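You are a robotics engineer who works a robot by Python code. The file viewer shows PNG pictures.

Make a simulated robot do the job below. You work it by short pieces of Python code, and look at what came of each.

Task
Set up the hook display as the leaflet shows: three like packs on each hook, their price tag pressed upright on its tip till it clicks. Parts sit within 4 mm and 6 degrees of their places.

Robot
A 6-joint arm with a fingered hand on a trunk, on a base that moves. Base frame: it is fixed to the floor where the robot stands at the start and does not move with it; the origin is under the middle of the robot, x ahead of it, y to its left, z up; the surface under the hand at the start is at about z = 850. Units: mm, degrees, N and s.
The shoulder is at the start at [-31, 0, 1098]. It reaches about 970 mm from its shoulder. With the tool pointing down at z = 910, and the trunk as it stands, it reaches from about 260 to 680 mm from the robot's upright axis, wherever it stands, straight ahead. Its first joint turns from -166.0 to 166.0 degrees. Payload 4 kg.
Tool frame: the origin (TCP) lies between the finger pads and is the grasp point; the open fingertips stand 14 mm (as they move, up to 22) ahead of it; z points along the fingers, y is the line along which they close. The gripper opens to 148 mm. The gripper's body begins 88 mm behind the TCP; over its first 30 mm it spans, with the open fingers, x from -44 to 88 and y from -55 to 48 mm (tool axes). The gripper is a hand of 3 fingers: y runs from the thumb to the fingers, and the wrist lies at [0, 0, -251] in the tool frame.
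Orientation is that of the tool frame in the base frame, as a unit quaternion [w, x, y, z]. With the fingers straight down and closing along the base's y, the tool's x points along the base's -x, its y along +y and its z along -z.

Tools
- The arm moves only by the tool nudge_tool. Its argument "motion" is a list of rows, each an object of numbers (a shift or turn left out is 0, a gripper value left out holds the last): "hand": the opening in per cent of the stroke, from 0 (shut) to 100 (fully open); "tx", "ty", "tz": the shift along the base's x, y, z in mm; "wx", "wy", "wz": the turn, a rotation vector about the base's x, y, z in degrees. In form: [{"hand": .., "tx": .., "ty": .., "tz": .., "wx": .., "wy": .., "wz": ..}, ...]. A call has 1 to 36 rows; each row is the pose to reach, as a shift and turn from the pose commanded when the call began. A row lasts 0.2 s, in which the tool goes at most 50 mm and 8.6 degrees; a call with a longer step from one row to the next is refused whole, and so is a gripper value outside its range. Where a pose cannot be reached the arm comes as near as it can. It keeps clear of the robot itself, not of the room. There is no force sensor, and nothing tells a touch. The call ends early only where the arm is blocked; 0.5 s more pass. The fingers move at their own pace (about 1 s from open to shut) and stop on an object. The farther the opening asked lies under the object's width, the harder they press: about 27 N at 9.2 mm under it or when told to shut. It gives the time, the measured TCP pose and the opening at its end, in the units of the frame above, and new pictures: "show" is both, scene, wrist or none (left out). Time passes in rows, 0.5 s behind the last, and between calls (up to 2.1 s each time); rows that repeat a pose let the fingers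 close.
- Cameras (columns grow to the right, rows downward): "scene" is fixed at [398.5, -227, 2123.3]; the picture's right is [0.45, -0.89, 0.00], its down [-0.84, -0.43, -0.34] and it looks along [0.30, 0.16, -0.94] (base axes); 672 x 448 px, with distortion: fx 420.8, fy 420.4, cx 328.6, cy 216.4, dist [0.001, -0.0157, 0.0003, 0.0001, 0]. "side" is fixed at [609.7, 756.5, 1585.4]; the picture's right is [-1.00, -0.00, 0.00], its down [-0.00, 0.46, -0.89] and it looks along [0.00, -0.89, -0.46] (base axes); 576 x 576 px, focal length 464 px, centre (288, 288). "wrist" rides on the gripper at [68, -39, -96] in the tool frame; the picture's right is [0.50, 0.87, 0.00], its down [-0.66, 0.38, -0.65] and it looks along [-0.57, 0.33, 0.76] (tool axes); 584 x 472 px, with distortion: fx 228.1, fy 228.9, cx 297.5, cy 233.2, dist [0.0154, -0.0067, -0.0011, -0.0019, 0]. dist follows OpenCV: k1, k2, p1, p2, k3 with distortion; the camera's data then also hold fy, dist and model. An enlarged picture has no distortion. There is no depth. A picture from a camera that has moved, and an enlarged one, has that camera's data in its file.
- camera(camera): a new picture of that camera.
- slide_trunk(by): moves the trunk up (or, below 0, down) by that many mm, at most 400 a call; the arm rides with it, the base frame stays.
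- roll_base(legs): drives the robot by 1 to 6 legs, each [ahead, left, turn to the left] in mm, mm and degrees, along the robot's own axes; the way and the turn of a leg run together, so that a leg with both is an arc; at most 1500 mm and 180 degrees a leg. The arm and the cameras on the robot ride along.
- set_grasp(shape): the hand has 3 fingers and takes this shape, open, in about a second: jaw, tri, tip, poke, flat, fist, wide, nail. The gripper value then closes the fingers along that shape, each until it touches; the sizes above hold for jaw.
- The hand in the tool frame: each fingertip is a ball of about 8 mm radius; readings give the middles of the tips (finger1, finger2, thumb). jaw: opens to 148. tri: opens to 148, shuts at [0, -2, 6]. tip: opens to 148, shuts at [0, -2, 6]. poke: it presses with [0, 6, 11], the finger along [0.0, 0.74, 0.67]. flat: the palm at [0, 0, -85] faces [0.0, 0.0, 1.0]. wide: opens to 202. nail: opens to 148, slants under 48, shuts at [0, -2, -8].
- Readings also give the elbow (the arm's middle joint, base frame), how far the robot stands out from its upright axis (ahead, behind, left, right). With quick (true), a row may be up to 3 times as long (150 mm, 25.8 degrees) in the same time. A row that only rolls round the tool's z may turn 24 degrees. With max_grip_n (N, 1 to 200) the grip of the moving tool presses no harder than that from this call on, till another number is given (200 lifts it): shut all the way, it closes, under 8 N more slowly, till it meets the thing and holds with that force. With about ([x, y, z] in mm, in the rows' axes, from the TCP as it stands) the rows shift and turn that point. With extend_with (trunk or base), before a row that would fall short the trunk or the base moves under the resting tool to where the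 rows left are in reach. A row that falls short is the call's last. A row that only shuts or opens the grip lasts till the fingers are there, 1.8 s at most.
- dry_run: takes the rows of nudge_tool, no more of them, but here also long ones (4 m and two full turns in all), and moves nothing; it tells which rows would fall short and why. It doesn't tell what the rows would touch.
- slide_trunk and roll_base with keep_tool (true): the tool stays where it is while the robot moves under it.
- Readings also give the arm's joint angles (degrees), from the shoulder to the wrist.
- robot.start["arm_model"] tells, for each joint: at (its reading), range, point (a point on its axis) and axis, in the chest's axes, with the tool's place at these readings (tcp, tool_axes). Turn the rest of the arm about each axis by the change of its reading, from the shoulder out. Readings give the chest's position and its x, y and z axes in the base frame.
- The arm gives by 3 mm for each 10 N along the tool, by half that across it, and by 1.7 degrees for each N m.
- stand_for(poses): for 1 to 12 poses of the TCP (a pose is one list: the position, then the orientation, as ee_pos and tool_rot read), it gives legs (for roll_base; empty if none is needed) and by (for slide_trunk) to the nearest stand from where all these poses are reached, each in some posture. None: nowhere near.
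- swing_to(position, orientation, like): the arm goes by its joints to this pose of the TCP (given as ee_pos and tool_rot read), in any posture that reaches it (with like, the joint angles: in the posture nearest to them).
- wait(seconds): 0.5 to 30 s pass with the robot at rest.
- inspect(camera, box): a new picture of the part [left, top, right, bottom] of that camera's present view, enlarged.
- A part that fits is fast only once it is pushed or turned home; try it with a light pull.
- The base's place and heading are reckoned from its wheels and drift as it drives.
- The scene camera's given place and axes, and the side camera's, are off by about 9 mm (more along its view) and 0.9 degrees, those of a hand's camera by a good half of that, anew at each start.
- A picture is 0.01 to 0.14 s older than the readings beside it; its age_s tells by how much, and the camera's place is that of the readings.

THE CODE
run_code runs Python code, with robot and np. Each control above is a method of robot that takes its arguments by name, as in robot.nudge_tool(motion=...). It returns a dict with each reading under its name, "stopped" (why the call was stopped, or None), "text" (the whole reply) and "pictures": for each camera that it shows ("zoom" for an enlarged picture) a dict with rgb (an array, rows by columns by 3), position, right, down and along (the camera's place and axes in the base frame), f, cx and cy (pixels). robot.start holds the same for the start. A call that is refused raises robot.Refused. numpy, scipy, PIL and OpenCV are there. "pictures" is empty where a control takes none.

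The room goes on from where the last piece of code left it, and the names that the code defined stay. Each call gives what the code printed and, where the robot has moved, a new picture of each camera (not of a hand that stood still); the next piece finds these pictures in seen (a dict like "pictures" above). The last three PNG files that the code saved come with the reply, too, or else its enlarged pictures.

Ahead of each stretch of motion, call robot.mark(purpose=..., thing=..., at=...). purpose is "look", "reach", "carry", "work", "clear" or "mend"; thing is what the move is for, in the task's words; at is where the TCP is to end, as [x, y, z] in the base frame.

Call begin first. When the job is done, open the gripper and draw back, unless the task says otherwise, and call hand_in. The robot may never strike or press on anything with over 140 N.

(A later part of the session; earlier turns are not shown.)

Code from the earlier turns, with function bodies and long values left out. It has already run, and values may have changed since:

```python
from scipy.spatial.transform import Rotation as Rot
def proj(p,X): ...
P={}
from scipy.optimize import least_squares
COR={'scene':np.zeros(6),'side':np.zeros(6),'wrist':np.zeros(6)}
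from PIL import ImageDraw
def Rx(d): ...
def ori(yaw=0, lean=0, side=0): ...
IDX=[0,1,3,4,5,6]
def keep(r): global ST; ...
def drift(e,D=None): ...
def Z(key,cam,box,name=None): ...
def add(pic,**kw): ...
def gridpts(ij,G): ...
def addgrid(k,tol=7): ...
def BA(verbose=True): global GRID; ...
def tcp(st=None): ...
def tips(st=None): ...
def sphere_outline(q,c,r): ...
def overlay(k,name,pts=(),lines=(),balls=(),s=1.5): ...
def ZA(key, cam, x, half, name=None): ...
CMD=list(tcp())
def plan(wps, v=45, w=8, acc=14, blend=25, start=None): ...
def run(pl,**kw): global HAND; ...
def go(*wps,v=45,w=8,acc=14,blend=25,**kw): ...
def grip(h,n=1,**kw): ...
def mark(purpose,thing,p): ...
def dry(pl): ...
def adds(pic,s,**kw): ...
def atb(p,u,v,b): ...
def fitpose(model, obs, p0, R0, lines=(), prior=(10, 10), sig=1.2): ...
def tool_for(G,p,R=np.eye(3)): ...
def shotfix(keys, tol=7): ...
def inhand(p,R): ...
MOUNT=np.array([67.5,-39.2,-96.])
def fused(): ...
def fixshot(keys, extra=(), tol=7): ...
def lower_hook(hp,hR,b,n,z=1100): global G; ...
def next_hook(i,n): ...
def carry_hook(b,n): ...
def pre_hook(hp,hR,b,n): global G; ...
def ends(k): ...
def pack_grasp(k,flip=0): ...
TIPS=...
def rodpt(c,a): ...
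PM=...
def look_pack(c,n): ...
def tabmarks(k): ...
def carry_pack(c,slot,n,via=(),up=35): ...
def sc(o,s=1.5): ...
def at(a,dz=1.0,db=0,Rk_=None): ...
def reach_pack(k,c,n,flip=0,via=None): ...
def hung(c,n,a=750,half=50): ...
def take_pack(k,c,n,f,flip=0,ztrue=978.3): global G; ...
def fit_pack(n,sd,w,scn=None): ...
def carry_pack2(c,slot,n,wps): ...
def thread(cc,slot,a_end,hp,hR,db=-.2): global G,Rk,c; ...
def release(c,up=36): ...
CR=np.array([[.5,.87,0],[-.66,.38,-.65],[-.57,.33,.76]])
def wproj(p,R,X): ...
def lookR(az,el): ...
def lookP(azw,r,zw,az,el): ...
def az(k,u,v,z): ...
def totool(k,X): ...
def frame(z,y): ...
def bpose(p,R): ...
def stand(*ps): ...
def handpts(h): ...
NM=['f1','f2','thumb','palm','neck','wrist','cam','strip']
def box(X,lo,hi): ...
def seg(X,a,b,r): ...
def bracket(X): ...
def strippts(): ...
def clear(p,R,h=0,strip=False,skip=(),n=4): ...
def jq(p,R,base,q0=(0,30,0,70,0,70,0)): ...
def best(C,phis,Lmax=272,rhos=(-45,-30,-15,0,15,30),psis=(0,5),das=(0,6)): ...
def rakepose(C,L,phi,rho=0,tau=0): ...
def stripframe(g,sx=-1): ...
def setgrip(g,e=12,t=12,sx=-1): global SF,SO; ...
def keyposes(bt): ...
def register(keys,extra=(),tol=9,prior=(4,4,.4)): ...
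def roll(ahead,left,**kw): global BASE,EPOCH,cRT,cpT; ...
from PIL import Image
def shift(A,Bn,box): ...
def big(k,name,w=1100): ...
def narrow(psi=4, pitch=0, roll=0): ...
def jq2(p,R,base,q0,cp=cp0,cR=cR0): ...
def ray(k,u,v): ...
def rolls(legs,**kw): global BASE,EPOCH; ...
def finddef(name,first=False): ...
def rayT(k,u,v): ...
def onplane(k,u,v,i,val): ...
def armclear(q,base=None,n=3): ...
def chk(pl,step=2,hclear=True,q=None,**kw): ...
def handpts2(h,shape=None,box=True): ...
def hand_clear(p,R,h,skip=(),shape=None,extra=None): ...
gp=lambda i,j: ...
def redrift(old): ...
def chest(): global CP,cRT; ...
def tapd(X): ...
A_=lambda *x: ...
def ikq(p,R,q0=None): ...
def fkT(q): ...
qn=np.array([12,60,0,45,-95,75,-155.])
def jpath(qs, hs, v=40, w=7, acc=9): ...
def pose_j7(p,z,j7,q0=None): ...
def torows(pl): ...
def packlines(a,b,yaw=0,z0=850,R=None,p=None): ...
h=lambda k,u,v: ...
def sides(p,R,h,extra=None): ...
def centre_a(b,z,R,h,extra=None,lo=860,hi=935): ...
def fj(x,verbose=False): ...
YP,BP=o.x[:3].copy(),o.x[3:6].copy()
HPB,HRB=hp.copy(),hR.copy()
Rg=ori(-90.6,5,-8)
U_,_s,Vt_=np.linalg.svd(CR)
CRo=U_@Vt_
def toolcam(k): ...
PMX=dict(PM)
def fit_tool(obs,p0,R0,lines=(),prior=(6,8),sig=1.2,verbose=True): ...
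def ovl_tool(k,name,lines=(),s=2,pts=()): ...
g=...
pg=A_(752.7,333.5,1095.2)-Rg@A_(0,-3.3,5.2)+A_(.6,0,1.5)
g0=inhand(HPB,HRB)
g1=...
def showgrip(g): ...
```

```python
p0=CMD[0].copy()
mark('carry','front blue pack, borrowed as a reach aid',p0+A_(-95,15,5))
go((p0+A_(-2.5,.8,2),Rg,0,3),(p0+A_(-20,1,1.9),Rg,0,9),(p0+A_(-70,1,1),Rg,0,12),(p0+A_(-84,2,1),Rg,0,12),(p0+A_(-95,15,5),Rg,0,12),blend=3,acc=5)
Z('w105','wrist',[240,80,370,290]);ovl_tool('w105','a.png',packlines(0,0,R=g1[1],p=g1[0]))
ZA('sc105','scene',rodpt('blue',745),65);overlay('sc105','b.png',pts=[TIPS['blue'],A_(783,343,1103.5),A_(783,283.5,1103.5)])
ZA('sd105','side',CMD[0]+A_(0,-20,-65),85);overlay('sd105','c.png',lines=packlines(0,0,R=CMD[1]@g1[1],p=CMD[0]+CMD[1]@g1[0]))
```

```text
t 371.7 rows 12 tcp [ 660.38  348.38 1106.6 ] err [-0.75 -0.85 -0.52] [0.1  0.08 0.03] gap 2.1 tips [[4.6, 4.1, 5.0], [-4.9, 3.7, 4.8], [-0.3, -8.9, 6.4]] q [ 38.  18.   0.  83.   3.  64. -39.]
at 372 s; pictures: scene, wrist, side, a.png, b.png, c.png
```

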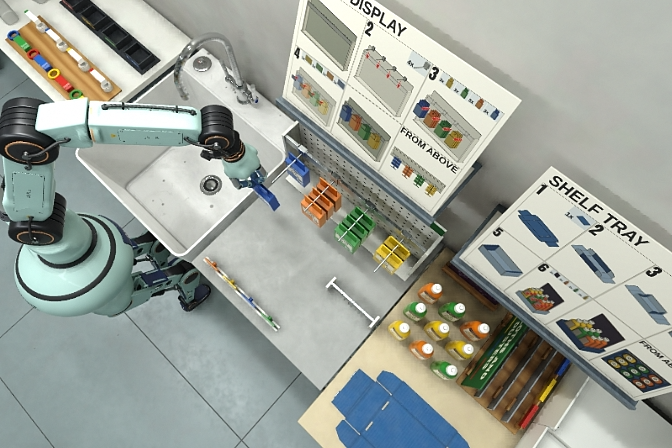

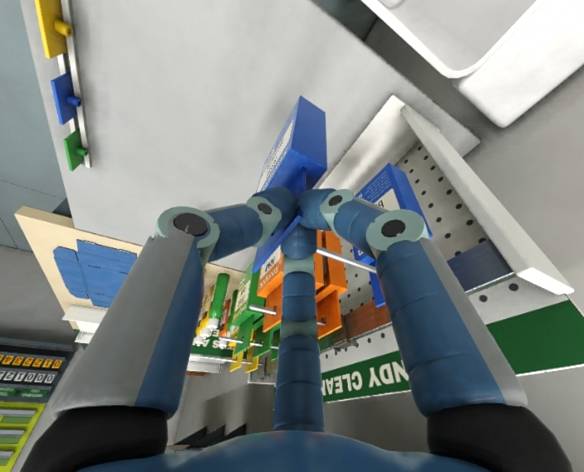

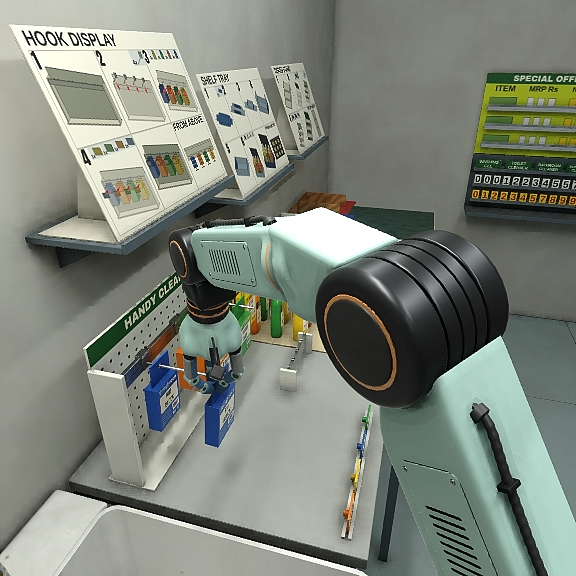

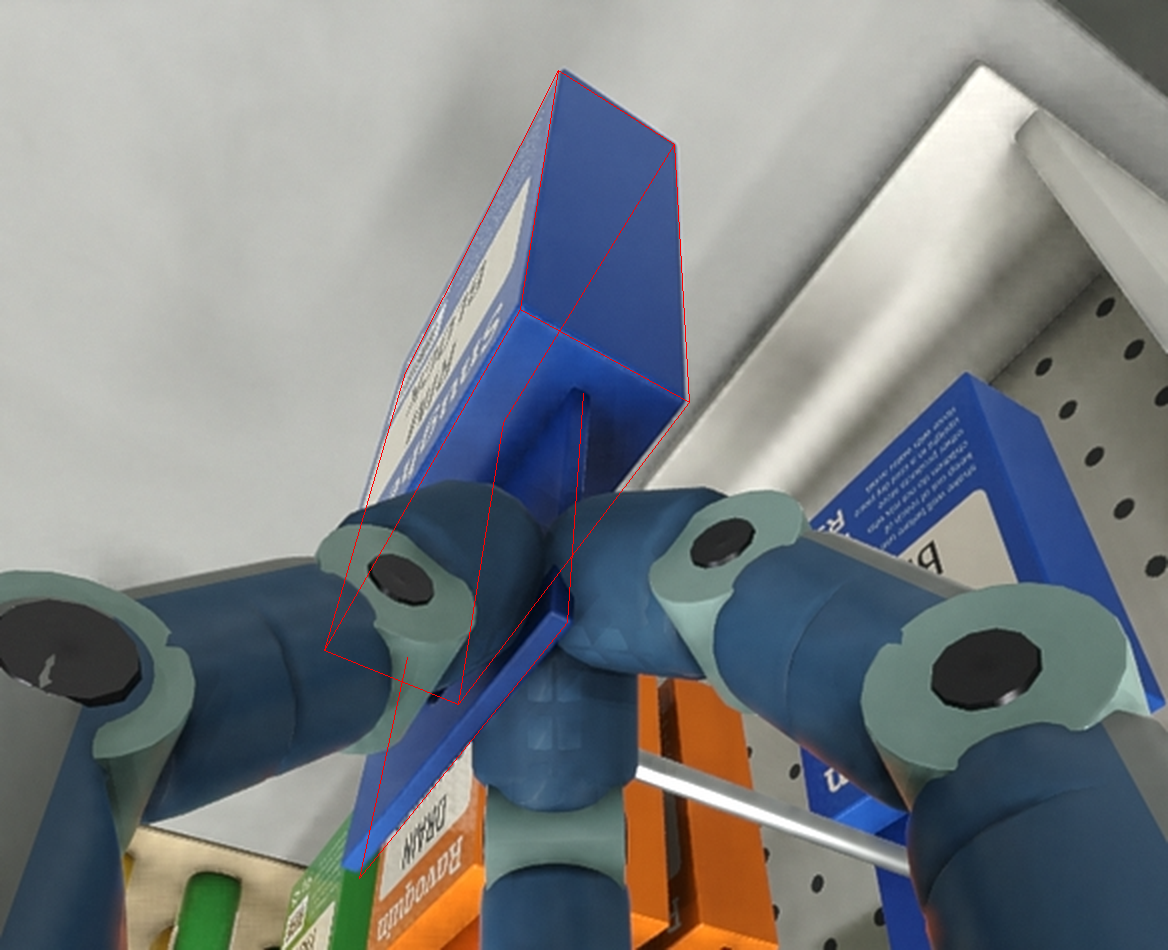

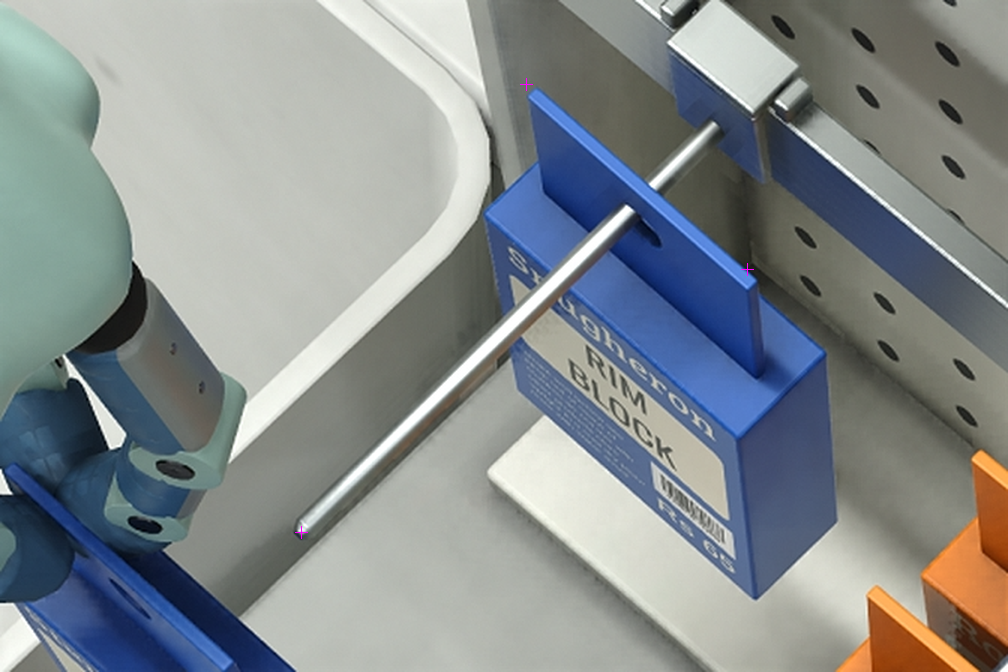

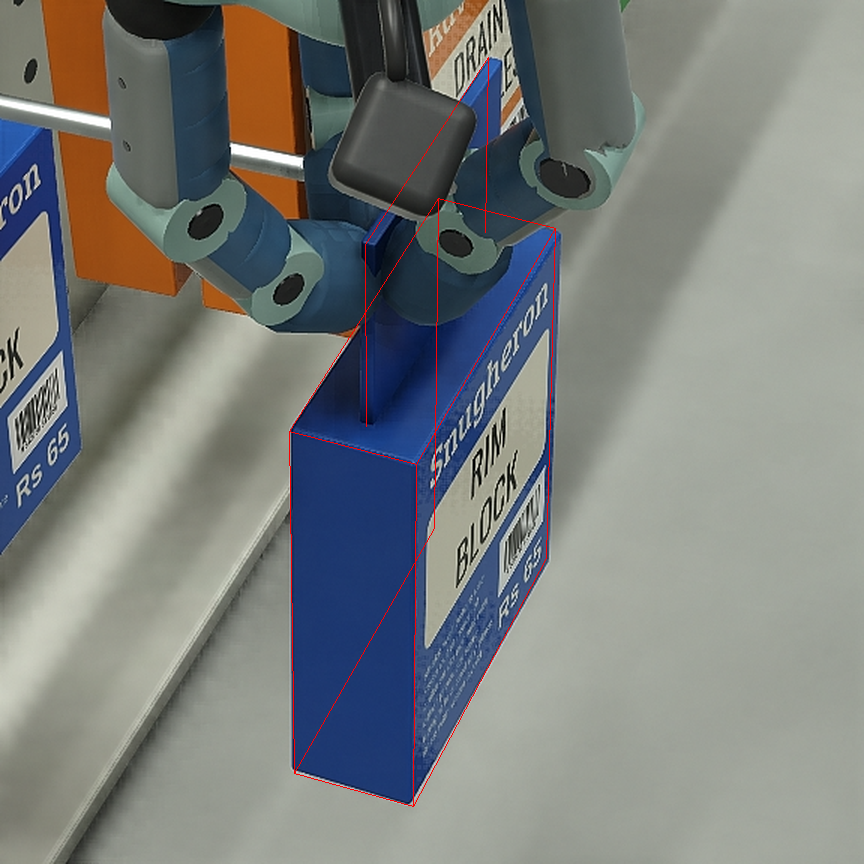

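```python
def packpts(g):
    S=[]
    for z in np.linspace(-117,-29.3,12):
        for y in np.linspace(-35,35,8):
            for x in (-11.9,11.9): S.append((*(g[0]+g[1]@A_(x,y,z)),1,7))
    for z in np.linspace(-28,14.3,6):
        for y in np.linspace(-28.5,28.5,6): S.append((*(g[0]+g[1]@A_(0,y,z)),1.5,7))
    return np.array(S)
NM[7]='pack';GT=g1;EXT=packpts(GT)
def edge(g,lat=0): return g[0]+g[1]@A_(lat,-35.9,-118.2)
def arcpt(PP,th,ov,press):
    # point on the tab's top, ov mm from its near corner, pack tipped th deg toward +b
    piv=A_(PP[0],PP[1]+35.9,850);return piv+Rx(-th)@A_(0,-(6+ov),133.8-press)
def posefor(E,psi,pit,g,lat=0,roll=0):
    R=narrow(psi,pit,roll);return E-R@edge(g,lat),R
for th in (0,20,38):
    print('theta',th);res=[]
    for psi in range(6,40,4):
        for pit in range(14,50,4):
          for lat in (0,6):
            p,R=posefor(arcpt(YP,th,8,2),psi,pit,GT,lat);q,e=ikq(p,R,qn)
            if e>.5 or q[6]<-168: continue
            ac=armclear(q,n=1)[0];hc=hand_clear(p,R,0,extra=EXT,skip=('hung','rack','bottles','sign','tags','r13'))[0]
            res.append((min(ac[0]-8,hc[0]),psi,pit,lat,np.round(p).tolist(),round(q[6]),ac,hc))
    res.sort(key=lambda r:-r[0]+.3*r[2])
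    for r in res[:7]: print(r)
```

```text
theta 0
(7.800000000000001, 10, 14, 6, [903.0, 391.0, 1053.0], -152, (15.8, 'tap', 'fore'), (8.8, 'wall', 'thumb'))
(6.8, 10, 14, 0, [897.0, 390.0, 1053.0], -151, (17.3, 'tap', 'fore'), (6.8, 'post', 'f1'))
(7.7, 10, 18, 6, [904.0, 386.0, 1061.0], -156, (25.1, 'tap', 'fore'), (7.7, 'wall', 'thumb'))
(3.7, 14, 14, 6, [895.0, 390.0, 1053.0], -147, (22.5, 'tap', 'fore'), (3.7, 'post', 'f1'))
(3.2, 6, 14, 0, [906.0, 392.0, 1053.0], -155, (12.0, 'tap', 'fore'), (3.2, 'wall', 'thumb'))
(5.3, 10, 22, 6, [905.0, 381.0, 1069.0], -162, (36.2, 'tap', 'fore'), (5.3, 'post', 'f1'))
(3.7, 10, 18, 0, [898.0, 385.0, 1061.0], -155, (27.1, 'tap', 'fore'), (3.7, 'post', 'f1'))
theta 20
(16.2, 14, 30, 0, [895.0, 411.0, 1081.0], -167, (34.9, 'tap', 'fore'), (16.2, 'post', 'f1'))
(14.3, 18, 26, 0, [886.0, 415.0, 1074.0], -158, (27.2, 'tap', 'fore'), (14.3, 'post', 'pack'))
(12.1, 22, 22, 6, [883.0, 420.0, 1066.0], -149, (20.5, 'tap', 'fore'), (12.1, 'wall', 'pack'))
(11.399999999999999, 14, 26, 0, [893.0, 417.0, 1074.0], -161, (19.4, 'tap', 'fore'), (18.0, 'wall', 'pack'))
(11.2, 18, 26, 6, [892.0, 417.0, 1074.0], -159, (24.8, 'tap', 'fore'), (11.2, 'wall', 'pack'))
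(8.7, 26, 18, 6, [873.0, 423.0, 1058.0], -139, (21.4, 'tap', 'fore'), (8.7, 'post', 'pack'))
(10.3, 22, 26, 6, [885.0, 414.0, 1074.0], -157, (33.9, 'tap', 'fore'), (10.3, 'wall', 'pack'))
theta 38
(13.600000000000001, 38, 18, 6, [852.0, 448.0, 1042.0], -124, (21.6, 'tap', 'wrist'), (13.7, 'wall', 'pack'))
(14.0, 30, 26, 0, [866.0, 443.0, 1058.0], -147, (22.5, 'tap', 'fore'), (14.0, 'wall', 'pack'))
(12.3, 34, 22, 0, [857.0, 445.0, 1050.0], -135, (24.8, 'tap', 'fore'), (12.3, 'post', 'pack'))
(12.3, 34, 26, 0, [860.0, 439.0, 1058.0], -143, (36.4, 'tap', 'fore'), (12.3, 'post', 'pack'))
(10.9, 34, 22, 6, [862.0, 448.0, 1050.0], -136, (20.9, 'tap', 'fore'), (10.9, 'wall', 'pack'))
(10.8, 38, 22, 6, [855.0, 443.0, 1050.0], -131, (34.3, 'tap', 'wrist'), (10.8, 'wall', 'pack'))
(12.8, 26, 30, 0, [876.0, 441.0, 1065.0], -158, (24.9, 'tap', 'fore'), (12.8, 'wall', 'pack'))
at 372 s; pictures: none, as the robot has not moved
```

```python
def qE(E,psi,pit,lat=0,roll=0,g=None):
    p,R=posefor(A_(*E),psi,pit,GT if g is None else g,lat,roll);q,e=ikq(p,R,qn if psi<50 else [10,15,0,95,-50,45,-120]);assert e<.5;return q
q_now,_=ikq(CMD[0],CMD[1])
qs=[q_now,np.array([26,11,0,92,-10,55,-62.]),np.array([14,10,0,97,-33,43,-98.]),qE((900,415,995),48,40),qE((922,355,1000),30,30),qE((921,310,1000),17,25,3),qE((922.7,270,997),10,18,5)]
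for q in qs: print(np.round(q[IDX]))
wp=jpath(qs,[0]*len(qs));wp=[w+((34,) if i<40 else (16,)) for i,w in enumerate(wp)]
pl=plan(wp,w=6,acc=6,blend=0.01);print(len(pl));chk(pl,extra=EXT)
```

```text
[ 38.  17.  83.   2.  63. -39.]
[ 26.  11.  92. -10.  55. -62.]
[ 14.  10.  97. -33.  43. -98.]
[  12.   15.   99.  -61.   24. -189.]
[   7.   26.   88.  -78.   44. -162.]
[   6.   37.   73.  -76.   59. -160.]
[   6.   47.   61.  -80.   67. -158.]
51
0 [ 662.  351. 1107.] [ 38  17  83   2  63 -39] 0.0 [(58.5, 'bracket', 'wrist'), (103.7, 'shelf', 'wrist')] [(6.6, 'hung', 'pack'), (9.3, 'hung', 'f2')]
2 [ 666.  361. 1109.] [ 36  16  85   1  62 -42] 0.0 [(66.7, 'bracket', 'wrist'), (108.5, 'shelf', 'wrist')] [(-0.5, 'hung', 'pack'), (5.2, 'hung', 'f2')]
4 [ 672.  378. 1112.] [ 33  14  87  -2  60 -47] 0.0 [(88.8, 'bracket', 'wrist'), (121.2, 'shelf', 'wrist')] [(-13.0, 'hung', 'pack'), (9.6, 'hung', 'f2')]
6 [ 679.  397. 1115.] [ 30  12  89  -5  58 -53] 0.0 [(114.1, 'bracket', 'wrist'), (132.1, 'shelf', 'wrist')] [(-16.5, 'hung', 'pack'), (30.8, 'hung', 'f2')]
8 [ 687.  411. 1116.] [ 27  11  91  -9  56 -60] 0.0 [(138.3, 'bracket', 'wrist'), (139.5, 'shelf', 'wrist')] [(-16.3, 'hung', 'pack'), (46.2, 'hung', 'thumb')]
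10 [ 697.  422. 1114.] [ 24  11  93 -13  53 -66] 0.0 [(147.8, 'shelf', 'wrist'), (160.0, 'bracket', 'wrist')] [(-7.6, 'hung', 'pack'), (51.9, 'hung', 'thumb')]
12 [ 709.  433. 1112.] [ 21  11  94 -17  51 -73] 0.0 [(159.4, 'shelf', 'wrist'), (181.9, 'bracket', 'wrist')] [(2.1, 'hung', 'pack'), (38.2, 'post', 'pack')]
14 [ 721.  443. 1113.] [ 19  10  95 -21  49 -79] 0.0 [(172.5, 'shelf', 'wrist'), (176.9, 'tap', 'wrist')] [(13.1, 'hung', 'pack'), (20.1, 'post', 'pack')]
16 [ 733.  451. 1115.] [ 16  10  96 -26  47 -85] 0.0 [(160.1, 'tap', 'wrist'), (185.9, 'shelf', 'wrist')] [(6.7, 'post', 'pack'), (24.3, 'hung', 'pack')]
18 [ 745.  457. 1118.] [ 15  10  97 -30  45 -92] 0.0 [(147.6, 'tap', 'wrist'), (196.7, 'shelf', 'wrist')] [(-2.1, 'post', 'pack'), (27.6, 'hung', 'pack')]
20 [ 755.  456. 1123.] [  14   10   97  -34   42 -100] 0.0 [(141.2, 'tap', 'wrist'), (202.2, 'shelf', 'wrist')] [(-2.3, 'post', 'pack'), (19.5, 'hung', 'pack')]
22 [ 765.  455. 1128.] [  14   10   97  -37   40 -109] 0.0 [(137.7, 'tap', 'wrist'), (204.7, 'shelf', 'wrist')] [(-4.6, 'post', 'pack'), (12.1, 'hung', 'pack')]
24 [ 774.  454. 1131.] [  13   10   98  -40   38 -118] 0.0 [(134.6, 'tap', 'wrist'), (205.9, 'shelf', 'wrist')] [(-4.8, 'post', 'pack'), (7.9, 'hung', 'pack')]
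26 [ 783.  454. 1133.] [  13   10   98  -42   36 -128] 0.0 [(131.6, 'tap', 'wrist'), (206.5, 'shelf', 'wrist')] [(-4.9, 'post', 'pack'), (7.2, 'hung', 'pack')]
28 [ 791.  454. 1134.] [  13   11   98  -44   34 -138] 0.0 [(128.5, 'tap', 'wrist'), (206.9, 'shelf', 'wrist')] [(-4.9, 'post', 'pack'), (4.3, 'panel', 'pack')]
30 [ 799.  455. 1134.] [  13   11   98  -46   32 -147] 0.0 [(125.2, 'tap', 'wrist'), (207.0, 'shelf', 'wrist')] [(-4.6, 'post', 'pack'), (-3.4, 'panel', 'pack')]
32 [ 807.  456. 1133.] [  13   12   98  -48   30 -157] 0.0 [(121.7, 'tap', 'wrist'), (207.1, 'shelf', 'wrist')] [(-4.8, 'post', 'pack'), (-1.5, 'panel', 'pack')]
34 [ 815.  458. 1131.] [  13   12   98  -50   28 -167] 0.0 [(117.6, 'tap', 'wrist'), (207.0, 'shelf', 'wrist')] [(-4.9, 'post', 'pack'), (-2.3, 'panel', 'pack')]
36 [ 822.  460. 1128.] [  12   13   98  -53   27 -176] 0.0 [(112.5, 'tap', 'wrist'), (206.9, 'shelf', 'wrist')] [(3.8, 'post', 'pack'), (4.6, 'panel', 'pack')]
38 [ 830.  462. 1123.] [  12   14   99  -56   25 -184] 0.0 [(105.4, 'tap', 'wrist'), (207.5, 'shelf', 'wrist')] [(16.5, 'post', 'pack'), (18.0, 'panel', 'pack')]
40 [ 837.  464. 1115.] [  12   15   99  -60   24 -189] 0.0 [(96.6, 'tap', 'wrist'), (209.6, 'shelf', 'wrist')] [(24.4, 'wall', 'pack'), (26.8, 'post', 'pack')]
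42 [ 852.  457. 1104.] [   9   19   95  -71   31 -176] 0.0 [(63.5, 'tap', 'wrist'), (194.1, 'wall', 'wrist')] [(14.4, 'wall', 'pack'), (22.5, 'post', 'pack')]
44 [ 867.  442. 1104.] [   7   25   89  -78   42 -163] 0.0 [(35.1, 'tap', 'wrist'), (159.6, 'wall', 'wrist')] [(11.5, 'wall', 'pack'), (17.6, 'post', 'pack')]
46 [ 883.  420. 1097.] [   6   34   77  -76   55 -161] 0.0 [(30.3, 'tap', 'wrist'), (109.5, 'wall', 'wrist')] [(14.1, 'post', 'pack'), (14.6, 'wall', 'pack')]
48 [ 897.  397. 1084.] [   6   43   65  -77   64 -159] 0.0 [(26.5, 'tap', 'fore'), (67.2, 'wall', 'wrist')] [(9.2, 'post', 'f1'), (10.6, 'panel', 'f1')]
50 [ 903.  386. 1077.] [   6   47   61  -80   67 -158] 0.0 [(26.7, 'tap', 'fore'), (52.9, 'wall', 'wrist')] [(8.1, 'post', 'f1'), (8.7, 'wall', 'thumb')]
at 372 s; pictures: none, as the robot has not moved
```

```python
def qW(w,psi,pit,j7,q0=(10,12,0,97,-40,35,-120)):
    R=narrow(psi,pit);q,e=ikq(A_(*w)+251*R[:,2],R,np.array(q0,float));assert e<.5;q[6]=j7;return q
qA,_=ikq((660,440,1112),ori(-72,8,-8),q_now)
qs=[q_now,qA,qW((640,600,1300),60,62,-95),qW((662,620,1268),52,41,-128),qW((705,622,1240),42,35,-148),qE((921,355,1000),29,29,0,0),qE((921,310,1000),17,25,3),qE((922.7,270,997),10,18,5)]
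for q in qs: print(np.round(q[IDX]))
wp=jpath(qs,[0]*len(qs));wp=[w+((36,) if i<42 else (16,)) for i,w in enumerate(wp)]
pl=plan(wp,w=7,acc=6,blend=0.01);print(len(pl));chk(pl,extra=EXT)
```

```text
[ 38.  17.  83.   2.  63. -39.]
[ 30.   8.  96.   2.  57. -49.]
[ 13.   6. 108. -12.  31. -95.]
[   9.   10.  107.  -67.   22. -128.]
[   8.   18.  100.  -80.   31. -148.]
[   6.   27.   88.  -79.   46. -160.]
[   6.   37.   73.  -76.   59. -160.]
[   6.   47.   61.  -80.   67. -158.]
43
0 [ 661.  354. 1108.] [ 38  17  84   2  63 -39] 0.0 [(60.0, 'bracket', 'wrist'), (105.7, 'shelf', 'wrist')] [(7.1, 'hung', 'pack'), (10.2, 'hung', 'f2')]
2 [ 660.  381. 1113.] [ 35  14  88   2  62 -41] 0.0 [(79.6, 'bracket', 'wrist'), (124.2, 'shelf', 'wrist')] [(3.3, 'hung', 'pack'), (16.9, 'hung', 'f2')]
4 [ 658.  427. 1116.] [ 31   8  95   2  59 -47] 0.0 [(122.4, 'bracket', 'wrist'), (159.0, 'shelf', 'wrist')] [(22.6, 'hung', 'pack'), (56.9, 'hung', 'f2')]
6 [ 670.  463. 1099.] [ 26   7  99   1  54 -55] 0.0 [(160.5, 'bracket', 'wrist'), (172.1, 'shelf', 'wrist')] [(51.8, 'hung', 'pack'), (91.4, 'hung', 'f2')]
8 [ 686.  488. 1086.] [ 22   6 102  -1  48 -64] 0.0 [(185.7, 'shelf', 'wrist'), (192.5, 'bracket', 'wrist')] [(76.8, 'hung', 'pack'), (84.4, 'post', 'pack')]
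10 [ 702.  509. 1078.] [ 19   6 105  -3  43 -73] 0.0 [(170.1, 'tap', 'wrist'), (201.5, 'shelf', 'wrist')] [(79.9, 'post', 'pack'), (96.2, 'rim', 'pack')]
12 [ 718.  526. 1075.] [ 16   6 107  -6  38 -81] 0.0 [(149.6, 'tap', 'wrist'), (217.4, 'shelf', 'wrist')] [(87.2, 'post', 'pack'), (99.6, 'rim', 'pack')]
14 [ 734.  538. 1075.] [ 14   6 108  -9  33 -90] 0.0 [(134.9, 'tap', 'wrist'), (231.4, 'shelf', 'wrist')] [(93.3, 'tap', 'palm'), (103.9, 'post', 'pack')]
16 [ 747.  540. 1081.] [ 12   6 108 -14  30 -98] 0.0 [(127.2, 'tap', 'wrist'), (238.8, 'shelf', 'wrist')] [(78.1, 'tap', 'palm'), (103.0, 'tap', 'neck')]
18 [ 758.  532. 1087.] [  11    6  108  -22   28 -104] 0.0 [(121.3, 'tap', 'wrist'), (242.6, 'shelf', 'wrist')] [(73.3, 'tap', 'palm'), (83.6, 'post', 'pack')]
20 [ 769.  523. 1093.] [  11    7  108  -31   26 -109] 0.0 [(115.6, 'tap', 'wrist'), (244.5, 'shelf', 'wrist')] [(63.2, 'post', 'pack'), (73.6, 'tap', 'palm')]
22 [ 780.  515. 1099.] [  10    7  108  -41   24 -113] 0.0 [(110.0, 'tap', 'wrist'), (245.7, 'shelf', 'wrist')] [(47.7, 'post', 'pack'), (59.0, 'panel', 'pack')]
24 [ 791.  508. 1103.] [  10    8  107  -50   23 -117] 0.0 [(103.4, 'tap', 'wrist'), (246.5, 'shelf', 'wrist')] [(37.6, 'post', 'pack'), (41.1, 'panel', 'pack')]
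26 [ 802.  505. 1105.] [  10    9  107  -59   22 -122] 0.0 [(96.4, 'tap', 'wrist'), (246.9, 'shelf', 'wrist')] [(33.3, 'post', 'pack'), (35.3, 'panel', 'pack')]
28 [ 812.  503. 1103.] [   9   10  107  -67   22 -128] 0.0 [(88.6, 'tap', 'wrist'), (248.2, 'shelf', 'wrist')] [(31.3, 'post', 'pack'), (33.3, 'panel', 'pack')]
30 [ 822.  495. 1100.] [   9   13  105  -74   24 -136] 0.0 [(77.2, 'tap', 'wrist'), (239.3, 'wall', 'wrist')] [(25.3, 'post', 'pack'), (26.8, 'panel', 'pack')]
32 [ 833.  481. 1099.] [   8   15  103  -78   27 -142] 0.0 [(65.8, 'tap', 'wrist'), (222.9, 'wall', 'wrist')] [(22.3, 'post', 'pack'), (23.8, 'panel', 'pack')]
34 [ 844.  467. 1095.] [   8   19   99  -80   32 -149] 0.0 [(51.4, 'tap', 'wrist'), (202.9, 'wall', 'wrist')] [(19.0, 'post', 'pack'), (20.1, 'panel', 'pack')]
36 [ 865.  446. 1099.] [   6   25   90  -80   43 -159] 0.0 [(27.2, 'tap', 'wrist'), (160.0, 'wall', 'wrist')] [(15.3, 'wall', 'pack'), (16.9, 'post', 'pack')]
38 [ 883.  421. 1098.] [   6   34   78  -77   55 -160] 0.0 [(29.8, 'tap', 'wrist'), (109.8, 'wall', 'wrist')] [(14.1, 'post', 'pack'), (14.9, 'panel', 'pack')]
40 [ 897.  397. 1084.] [   6   43   65  -77   64 -159] 0.0 [(26.9, 'tap', 'fore'), (67.3, 'wall', 'wrist')] [(9.2, 'post', 'f1'), (10.7, 'panel', 'f1')]
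42 [ 903.  386. 1077.] [   6   47   61  -80   67 -158] 0.0 [(26.7, 'tap', 'fore'), (52.9, 'wall', 'wrist')] [(8.1, 'post', 'f1'), (8.7, 'wall', 'thumb')]
at 372 s; pictures: none, as the robot has not moved
```

```python
PATH3=pl;QS3=qs
wpa=jpath(qs[:5],[0]*5);pla=plan(wpa,v=36,w=7,acc=6,blend=0.01)
mark('carry','blue pack as a reach aid to the yellow pack',pl[-1][0])
run(pla)
Z('w106','wrist',[240,80,370,290]);ovl_tool('w106','a.png',packlines(0,0,R=g1[1],p=g1[0]))
```

```text
t 379.3 rows 36 tcp [ 841.96  469.61 1093.4 ] err [ 0.05 -0.68 -2.72] [-0.06 -0.16 -0.35] gap 2.4 tips [[4.8, 3.6, 4.9], [-5.2, 3.7, 5.6], [0.3, -8.4, 5.6]] q [   8.   18.    0.  100.  -80.   31. -147.]
t 380.0 rows 1 tcp [ 842.85  468.61 1094.6 ] err [ 0.21 -0.6  -1.37] [-0.07 -0.16 -0.04] gap 2.4 tips [[4.8, 3.6, 4.9], [-5.2, 3.7, 5.6], [0.3, -8.4, 5.6]] q [   8.   18.    0.  100.  -81.   31. -147.]
at 380 s; pictures: scene, wrist, side, a.png
```

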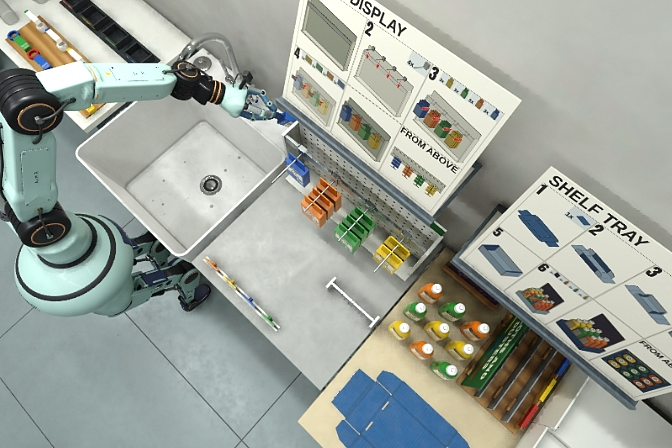

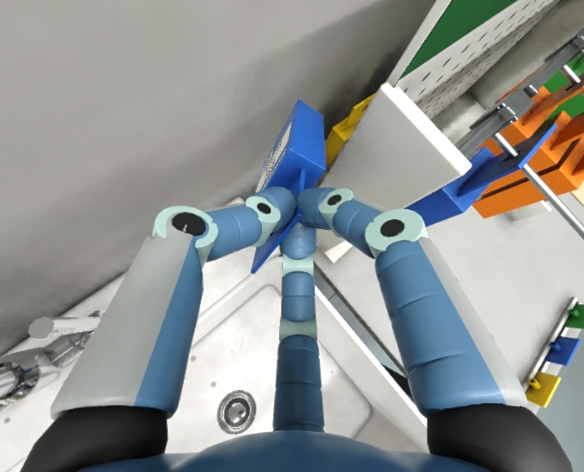

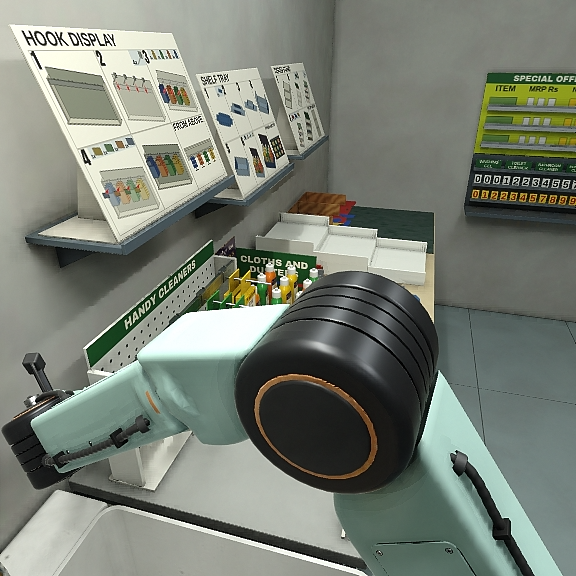

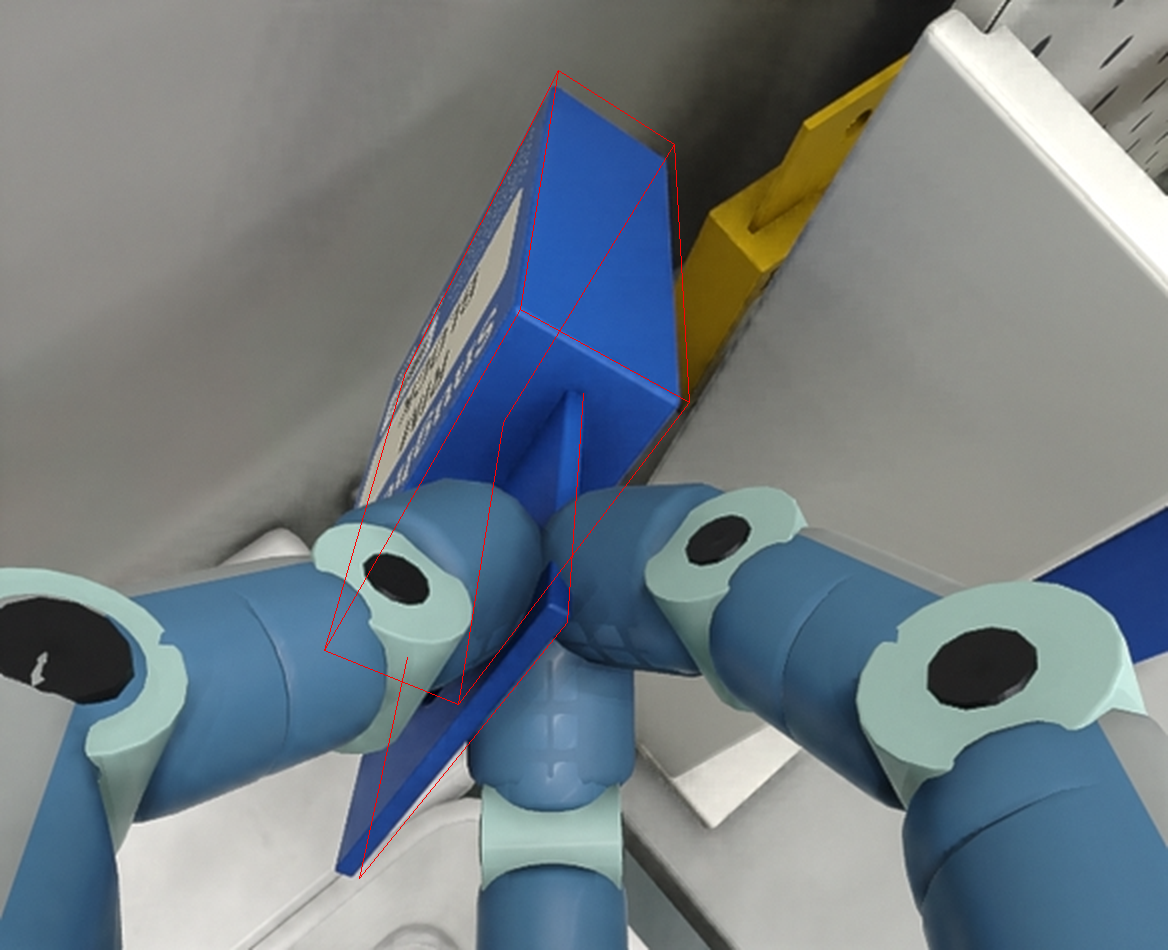

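```python
def fitg(k,g,**pts):
    r=fit_tool([(nm,*h(k,*uv)) for nm,uv in pts.items()],*g,prior=(1.5,4));showgrip(r);return r
g2=fitg('w106',g1,LFL=(554,87),LBL=(667,160),BFL=(517,309),BBL=(681,404),TL=(560,609),TR=(344,874),tabL=(575,391))
GT=g2;EXT=packpts(GT)
q_now,_=ikq(CMD[0],CMD[1])
qs=[q_now,qE((921,355,1002),29,29,0,0),qE((921,310,1002),17,25,3),qE((922.7,270,998),10,18,5)]
pl=plan(jpath(qs,[0]*4),v=16,w=5,acc=6,blend=.01);chk(pl,extra=EXT);run(pl);fused()
Z('w107','wrist',[240,80,370,290]);ovl_tool('w107','a.png',packlines(0,0,R=g2[1],p=g2[0]))
Z('w107b','wrist',[150,80,400,330]);overlay('w107b','b.png',lines=packlines(*YP)+packlines(*BP),s=2)
```

```text
in hand [-20.5  -5.   15.1] dx [-0.3 -1.5  0.8 -0.5 -1.5  1.4] rms 0.5 sd [0.3 0.2 0.6 0.2 0.2 0.4]
axis in hand: up(+x) 6.5 deg, to thumb -0.3 deg; roll -1.0 nip in pack [ 2.1 21.5  7.6] far low edge [-42.9  -5.  136.6] far top edge [ 28.5  -3.8 128.6]
0 [ 844.  467. 1097.] [   8   19   99  -80   32 -149] 0.0 [(51.8, 'tap', 'wrist'), (203.5, 'wall', 'wrist')] [(19.5, 'post', 'pack'), (20.6, 'panel', 'pack')]
2 [ 854.  457. 1101.] [   7   21   95  -80   37 -156] 0.0 [(39.2, 'tap', 'wrist'), (183.8, 'wall', 'wrist')] [(17.8, 'post', 'pack'), (18.8, 'panel', 'pack')]
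4 [ 870.  437. 1106.] [   6   27   87  -79   47 -161] 0.0 [(26.8, 'tap', 'wrist'), (146.1, 'wall', 'wrist')] [(14.5, 'wall', 'pack'), (15.0, 'post', 'pack')]
6 [ 885.  416. 1102.] [   6   35   75  -76   56 -161] 0.0 [(31.1, 'tap', 'wrist'), (103.6, 'wall', 'wrist')] [(15.5, 'post', 'pack'), (16.0, 'panel', 'pack')]
8 [ 897.  394. 1088.] [   6   43   65  -77   64 -160] 0.0 [(28.5, 'tap', 'fore'), (66.5, 'wall', 'wrist')] [(7.7, 'post', 'f1'), (9.0, 'panel', 'f1')]
10 [ 902.  385. 1081.] [   6   47   61  -79   67 -158] 0.0 [(27.8, 'tap', 'fore'), (53.7, 'wall', 'wrist')] [(7.1, 'post', 'f1'), (8.2, 'panel', 'f1')]
t 382.5 rows 11 tcp [ 903.07  385.16 1079.9 ] err [ 0.58  0.31 -1.1 ] [ 0.27 -0.05  0.03] gap 2.4 tips [[5.8, 2.7, 4.8], [-5.2, 3.7, 5.6], [0.3, -8.4, 5.6]] q [   6.   47.    0.   61.  -79.   67. -158.]
read-CMD [ 0.58  0.31 -1.1 ] cam-CMD [-0.21 -1.02 -0.55]
at 383 s; pictures: scene, wrist, side, a.png, b.png
```

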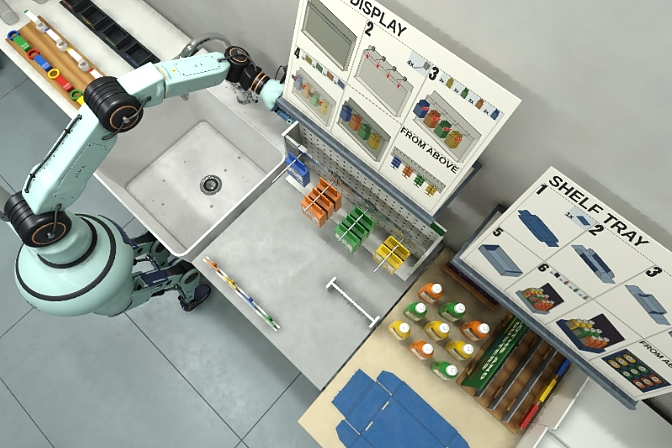

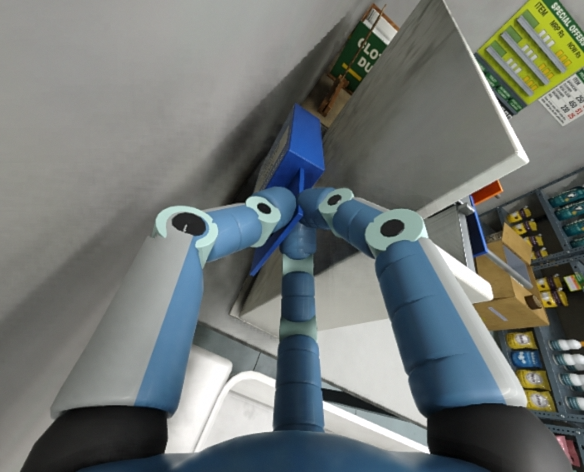

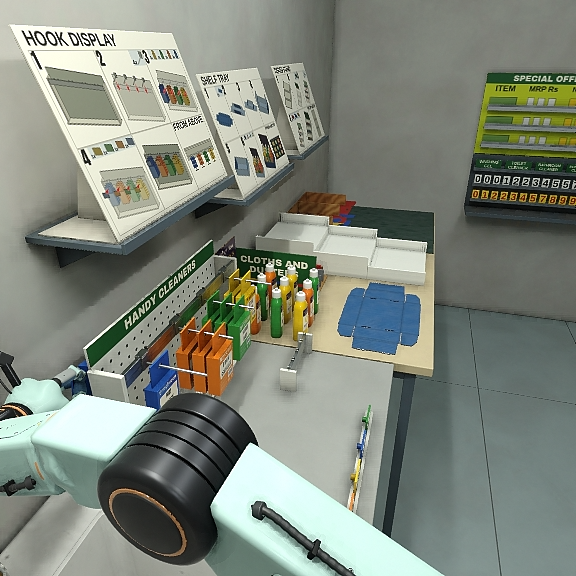

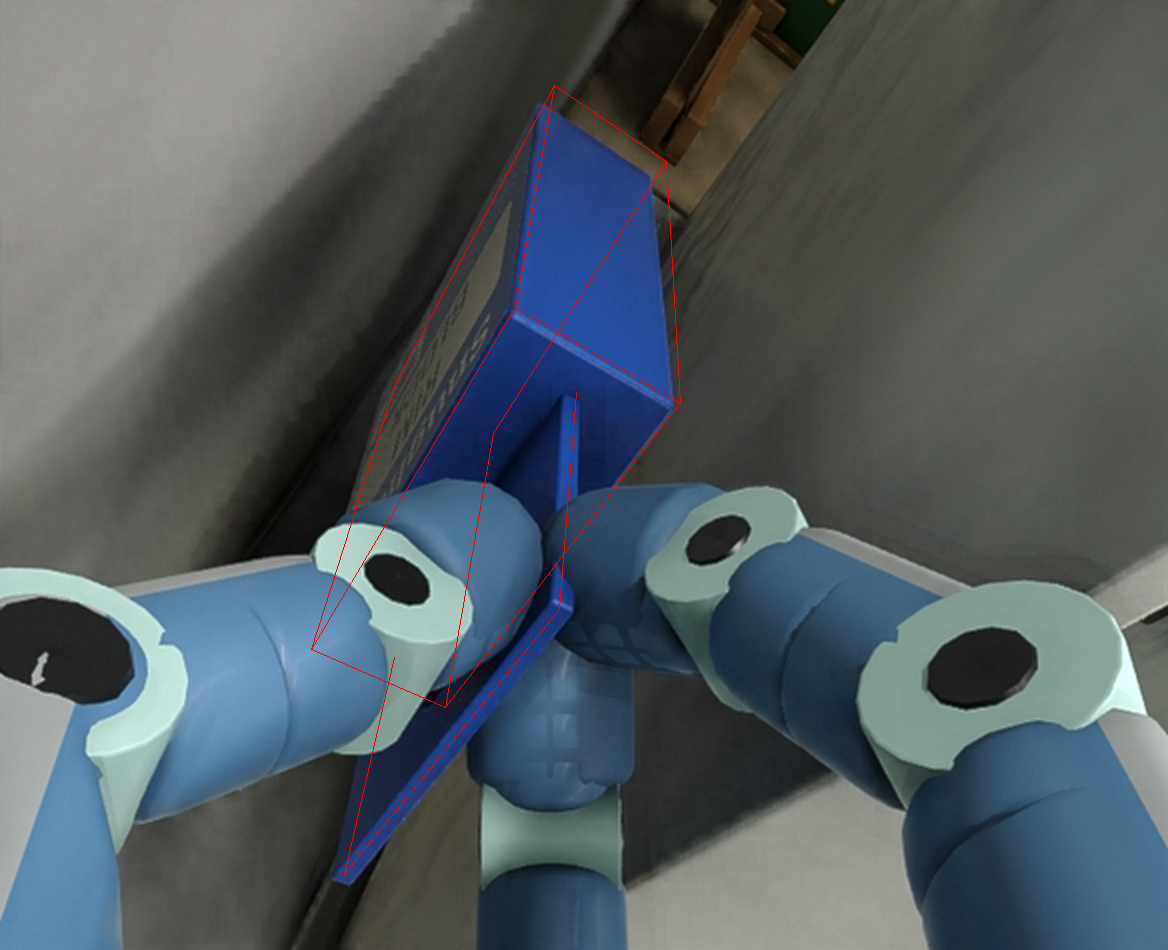

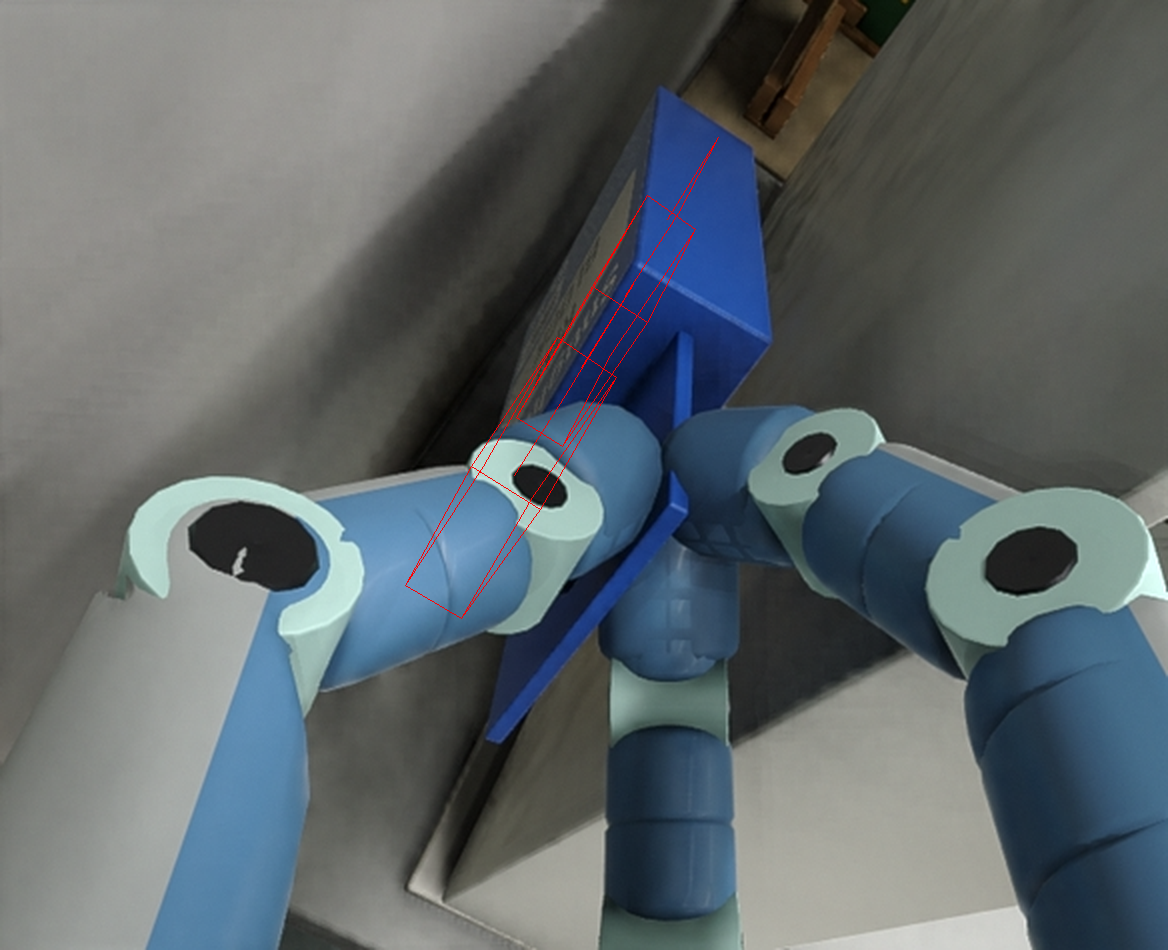

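```python
g3=fitg('w107',g2,LFL=(539,104),LBL=(649,179),BFL=(511,312),BBL=(675,408),TL=(565,605),TR=(340,882),tabL=(570,394))
Z('w108','wrist',[240,80,370,290]);ovl_tool('w108','a.png',packlines(0,0,R=g3[1],p=g3[0]))
print(CMD[0]+CMD[1]@edge(g3,5))
```

```text
in hand [-20.6  -5.3  14.4] dx [-0.1 -0.3 -0.7  0.6 -2.1  0.6] rms 0.39 sd [0.3 0.2 0.6 0.2 0.2 0.3]
axis in hand: up(+x) 4.3 deg, to thumb 0.3 deg; roll -1.7 nip in pack [ 2.1 21.3  7.7] far low edge [-47.4  -6.9 135. ] far top edge [ 24.1  -4.8 129.6]
[924.13 273.18 994.02]
at 383 s; pictures: a.png
```

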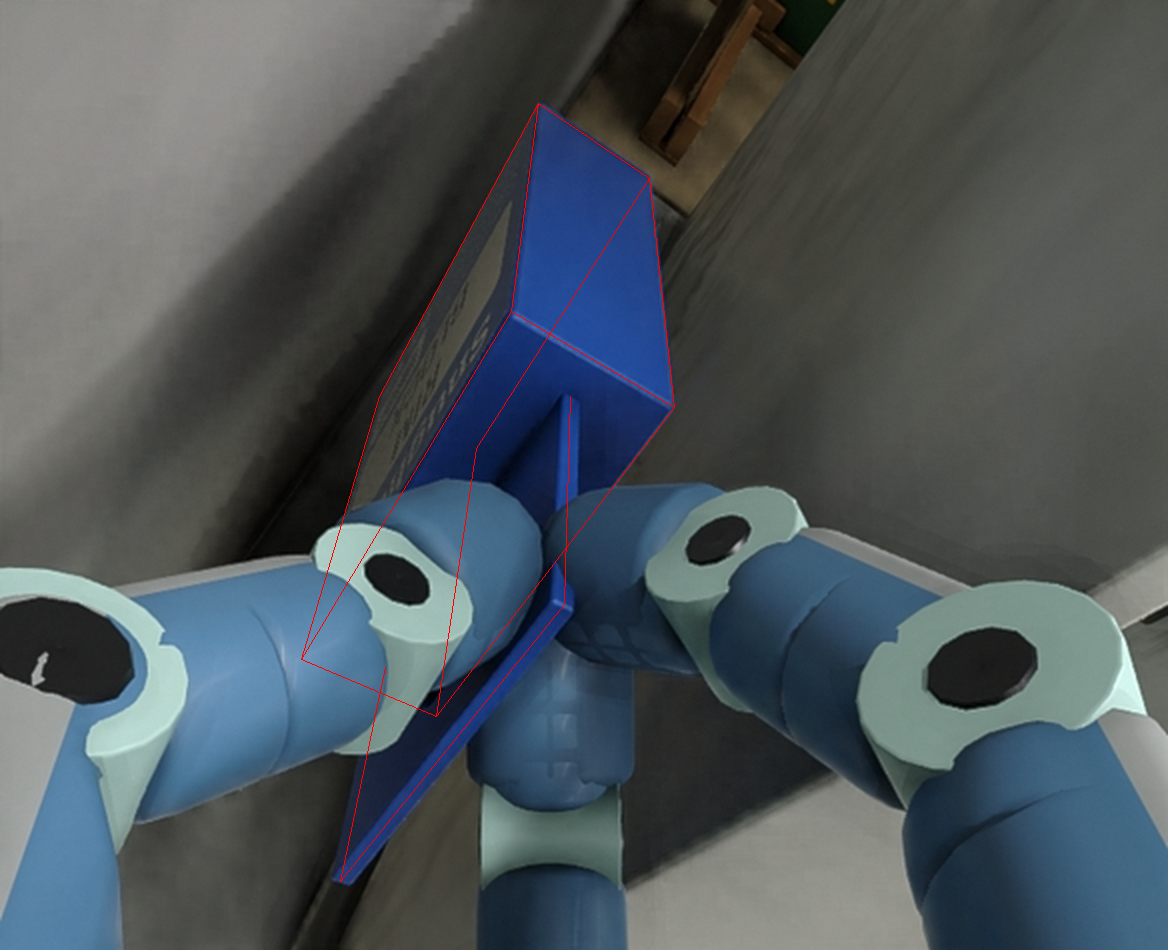

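```python
GT=g3;EXT=packpts(GT)
def pose_arc(PP,th,ov,press,psi,pit,lat,g,comp=1.):
    z=narrow(psi,pit)[:,2];u=Rx(-th*comp)@A_(0,0,1);e=np.cross(u,z);R=frame(z,-e if e[0]>0 else e)
    return arcpt(PP,th,ov,press)-R@edge(g,lat),R
def lever(p,R,PP,th,g,lat):
    u=Rx(-th)@A_(0,0,1);r=R@(edge(g,lat)-A_(0,-2.5,5.2));return np.cross(r,u)@R[:,1]
SK=('hung','rack','bottles','sign','tags','r13')
for th in (12,24,34,42):
    print('theta',th);res=[]
    for psi in range(10,46,3):
        for pit in range(10,36,3):
          for lat in (0,5):
            p,R=pose_arc(YP,th,9,3,psi,pit,lat,GT);q,e=ikq(p,R,qn)
            if e>.5 or q[6]<-168: continue
            ac=armclear(q,n=1)[0];hc=hand_clear(p,R,0,extra=EXT,skip=SK)[0]
            if ac[0]<14 or hc[0]<5: continue
            res.append((round(abs(lever(p,R,YP,th,GT,lat))),psi,pit,lat,np.round(p).tolist(),round(q[6]),ac,hc))
    res.sort(key=lambda r:-r[0])
    for r in res[:5]: print(r)
```

```text
theta 12
(104, 22, 10, 0, [873.0, 411.0, 1052.0], -138, (15.5, 'tap', 'fore'), (5.6, 'panel', 'pack'))
(104, 25, 10, 5, [872.0, 411.0, 1051.0], -136, (21.1, 'tap', 'fore'), (6.1, 'panel', 'pack'))
(100, 25, 13, 5, [874.0, 407.0, 1058.0], -140, (26.4, 'tap', 'fore'), (6.0, 'post', 'f1'))
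(99, 22, 13, 0, [875.0, 408.0, 1058.0], -142, (21.2, 'tap', 'fore'), (5.9, 'panel', 'pack'))
(99, 22, 13, 5, [879.0, 410.0, 1058.0], -143, (19.3, 'tap', 'fore'), (9.7, 'post', 'f1'))
theta 24
(68, 25, 19, 0, [879.0, 427.0, 1065.0], -156, (16.9, 'tap', 'fore'), (5.3, 'wall', 'pack'))
(61, 22, 22, 0, [886.0, 424.0, 1071.0], -163, (17.3, 'tap', 'fore'), (5.1, 'wall', 'pack'))
theta 34
theta 42
at 383 s; pictures: none, as the robot has not moved
```

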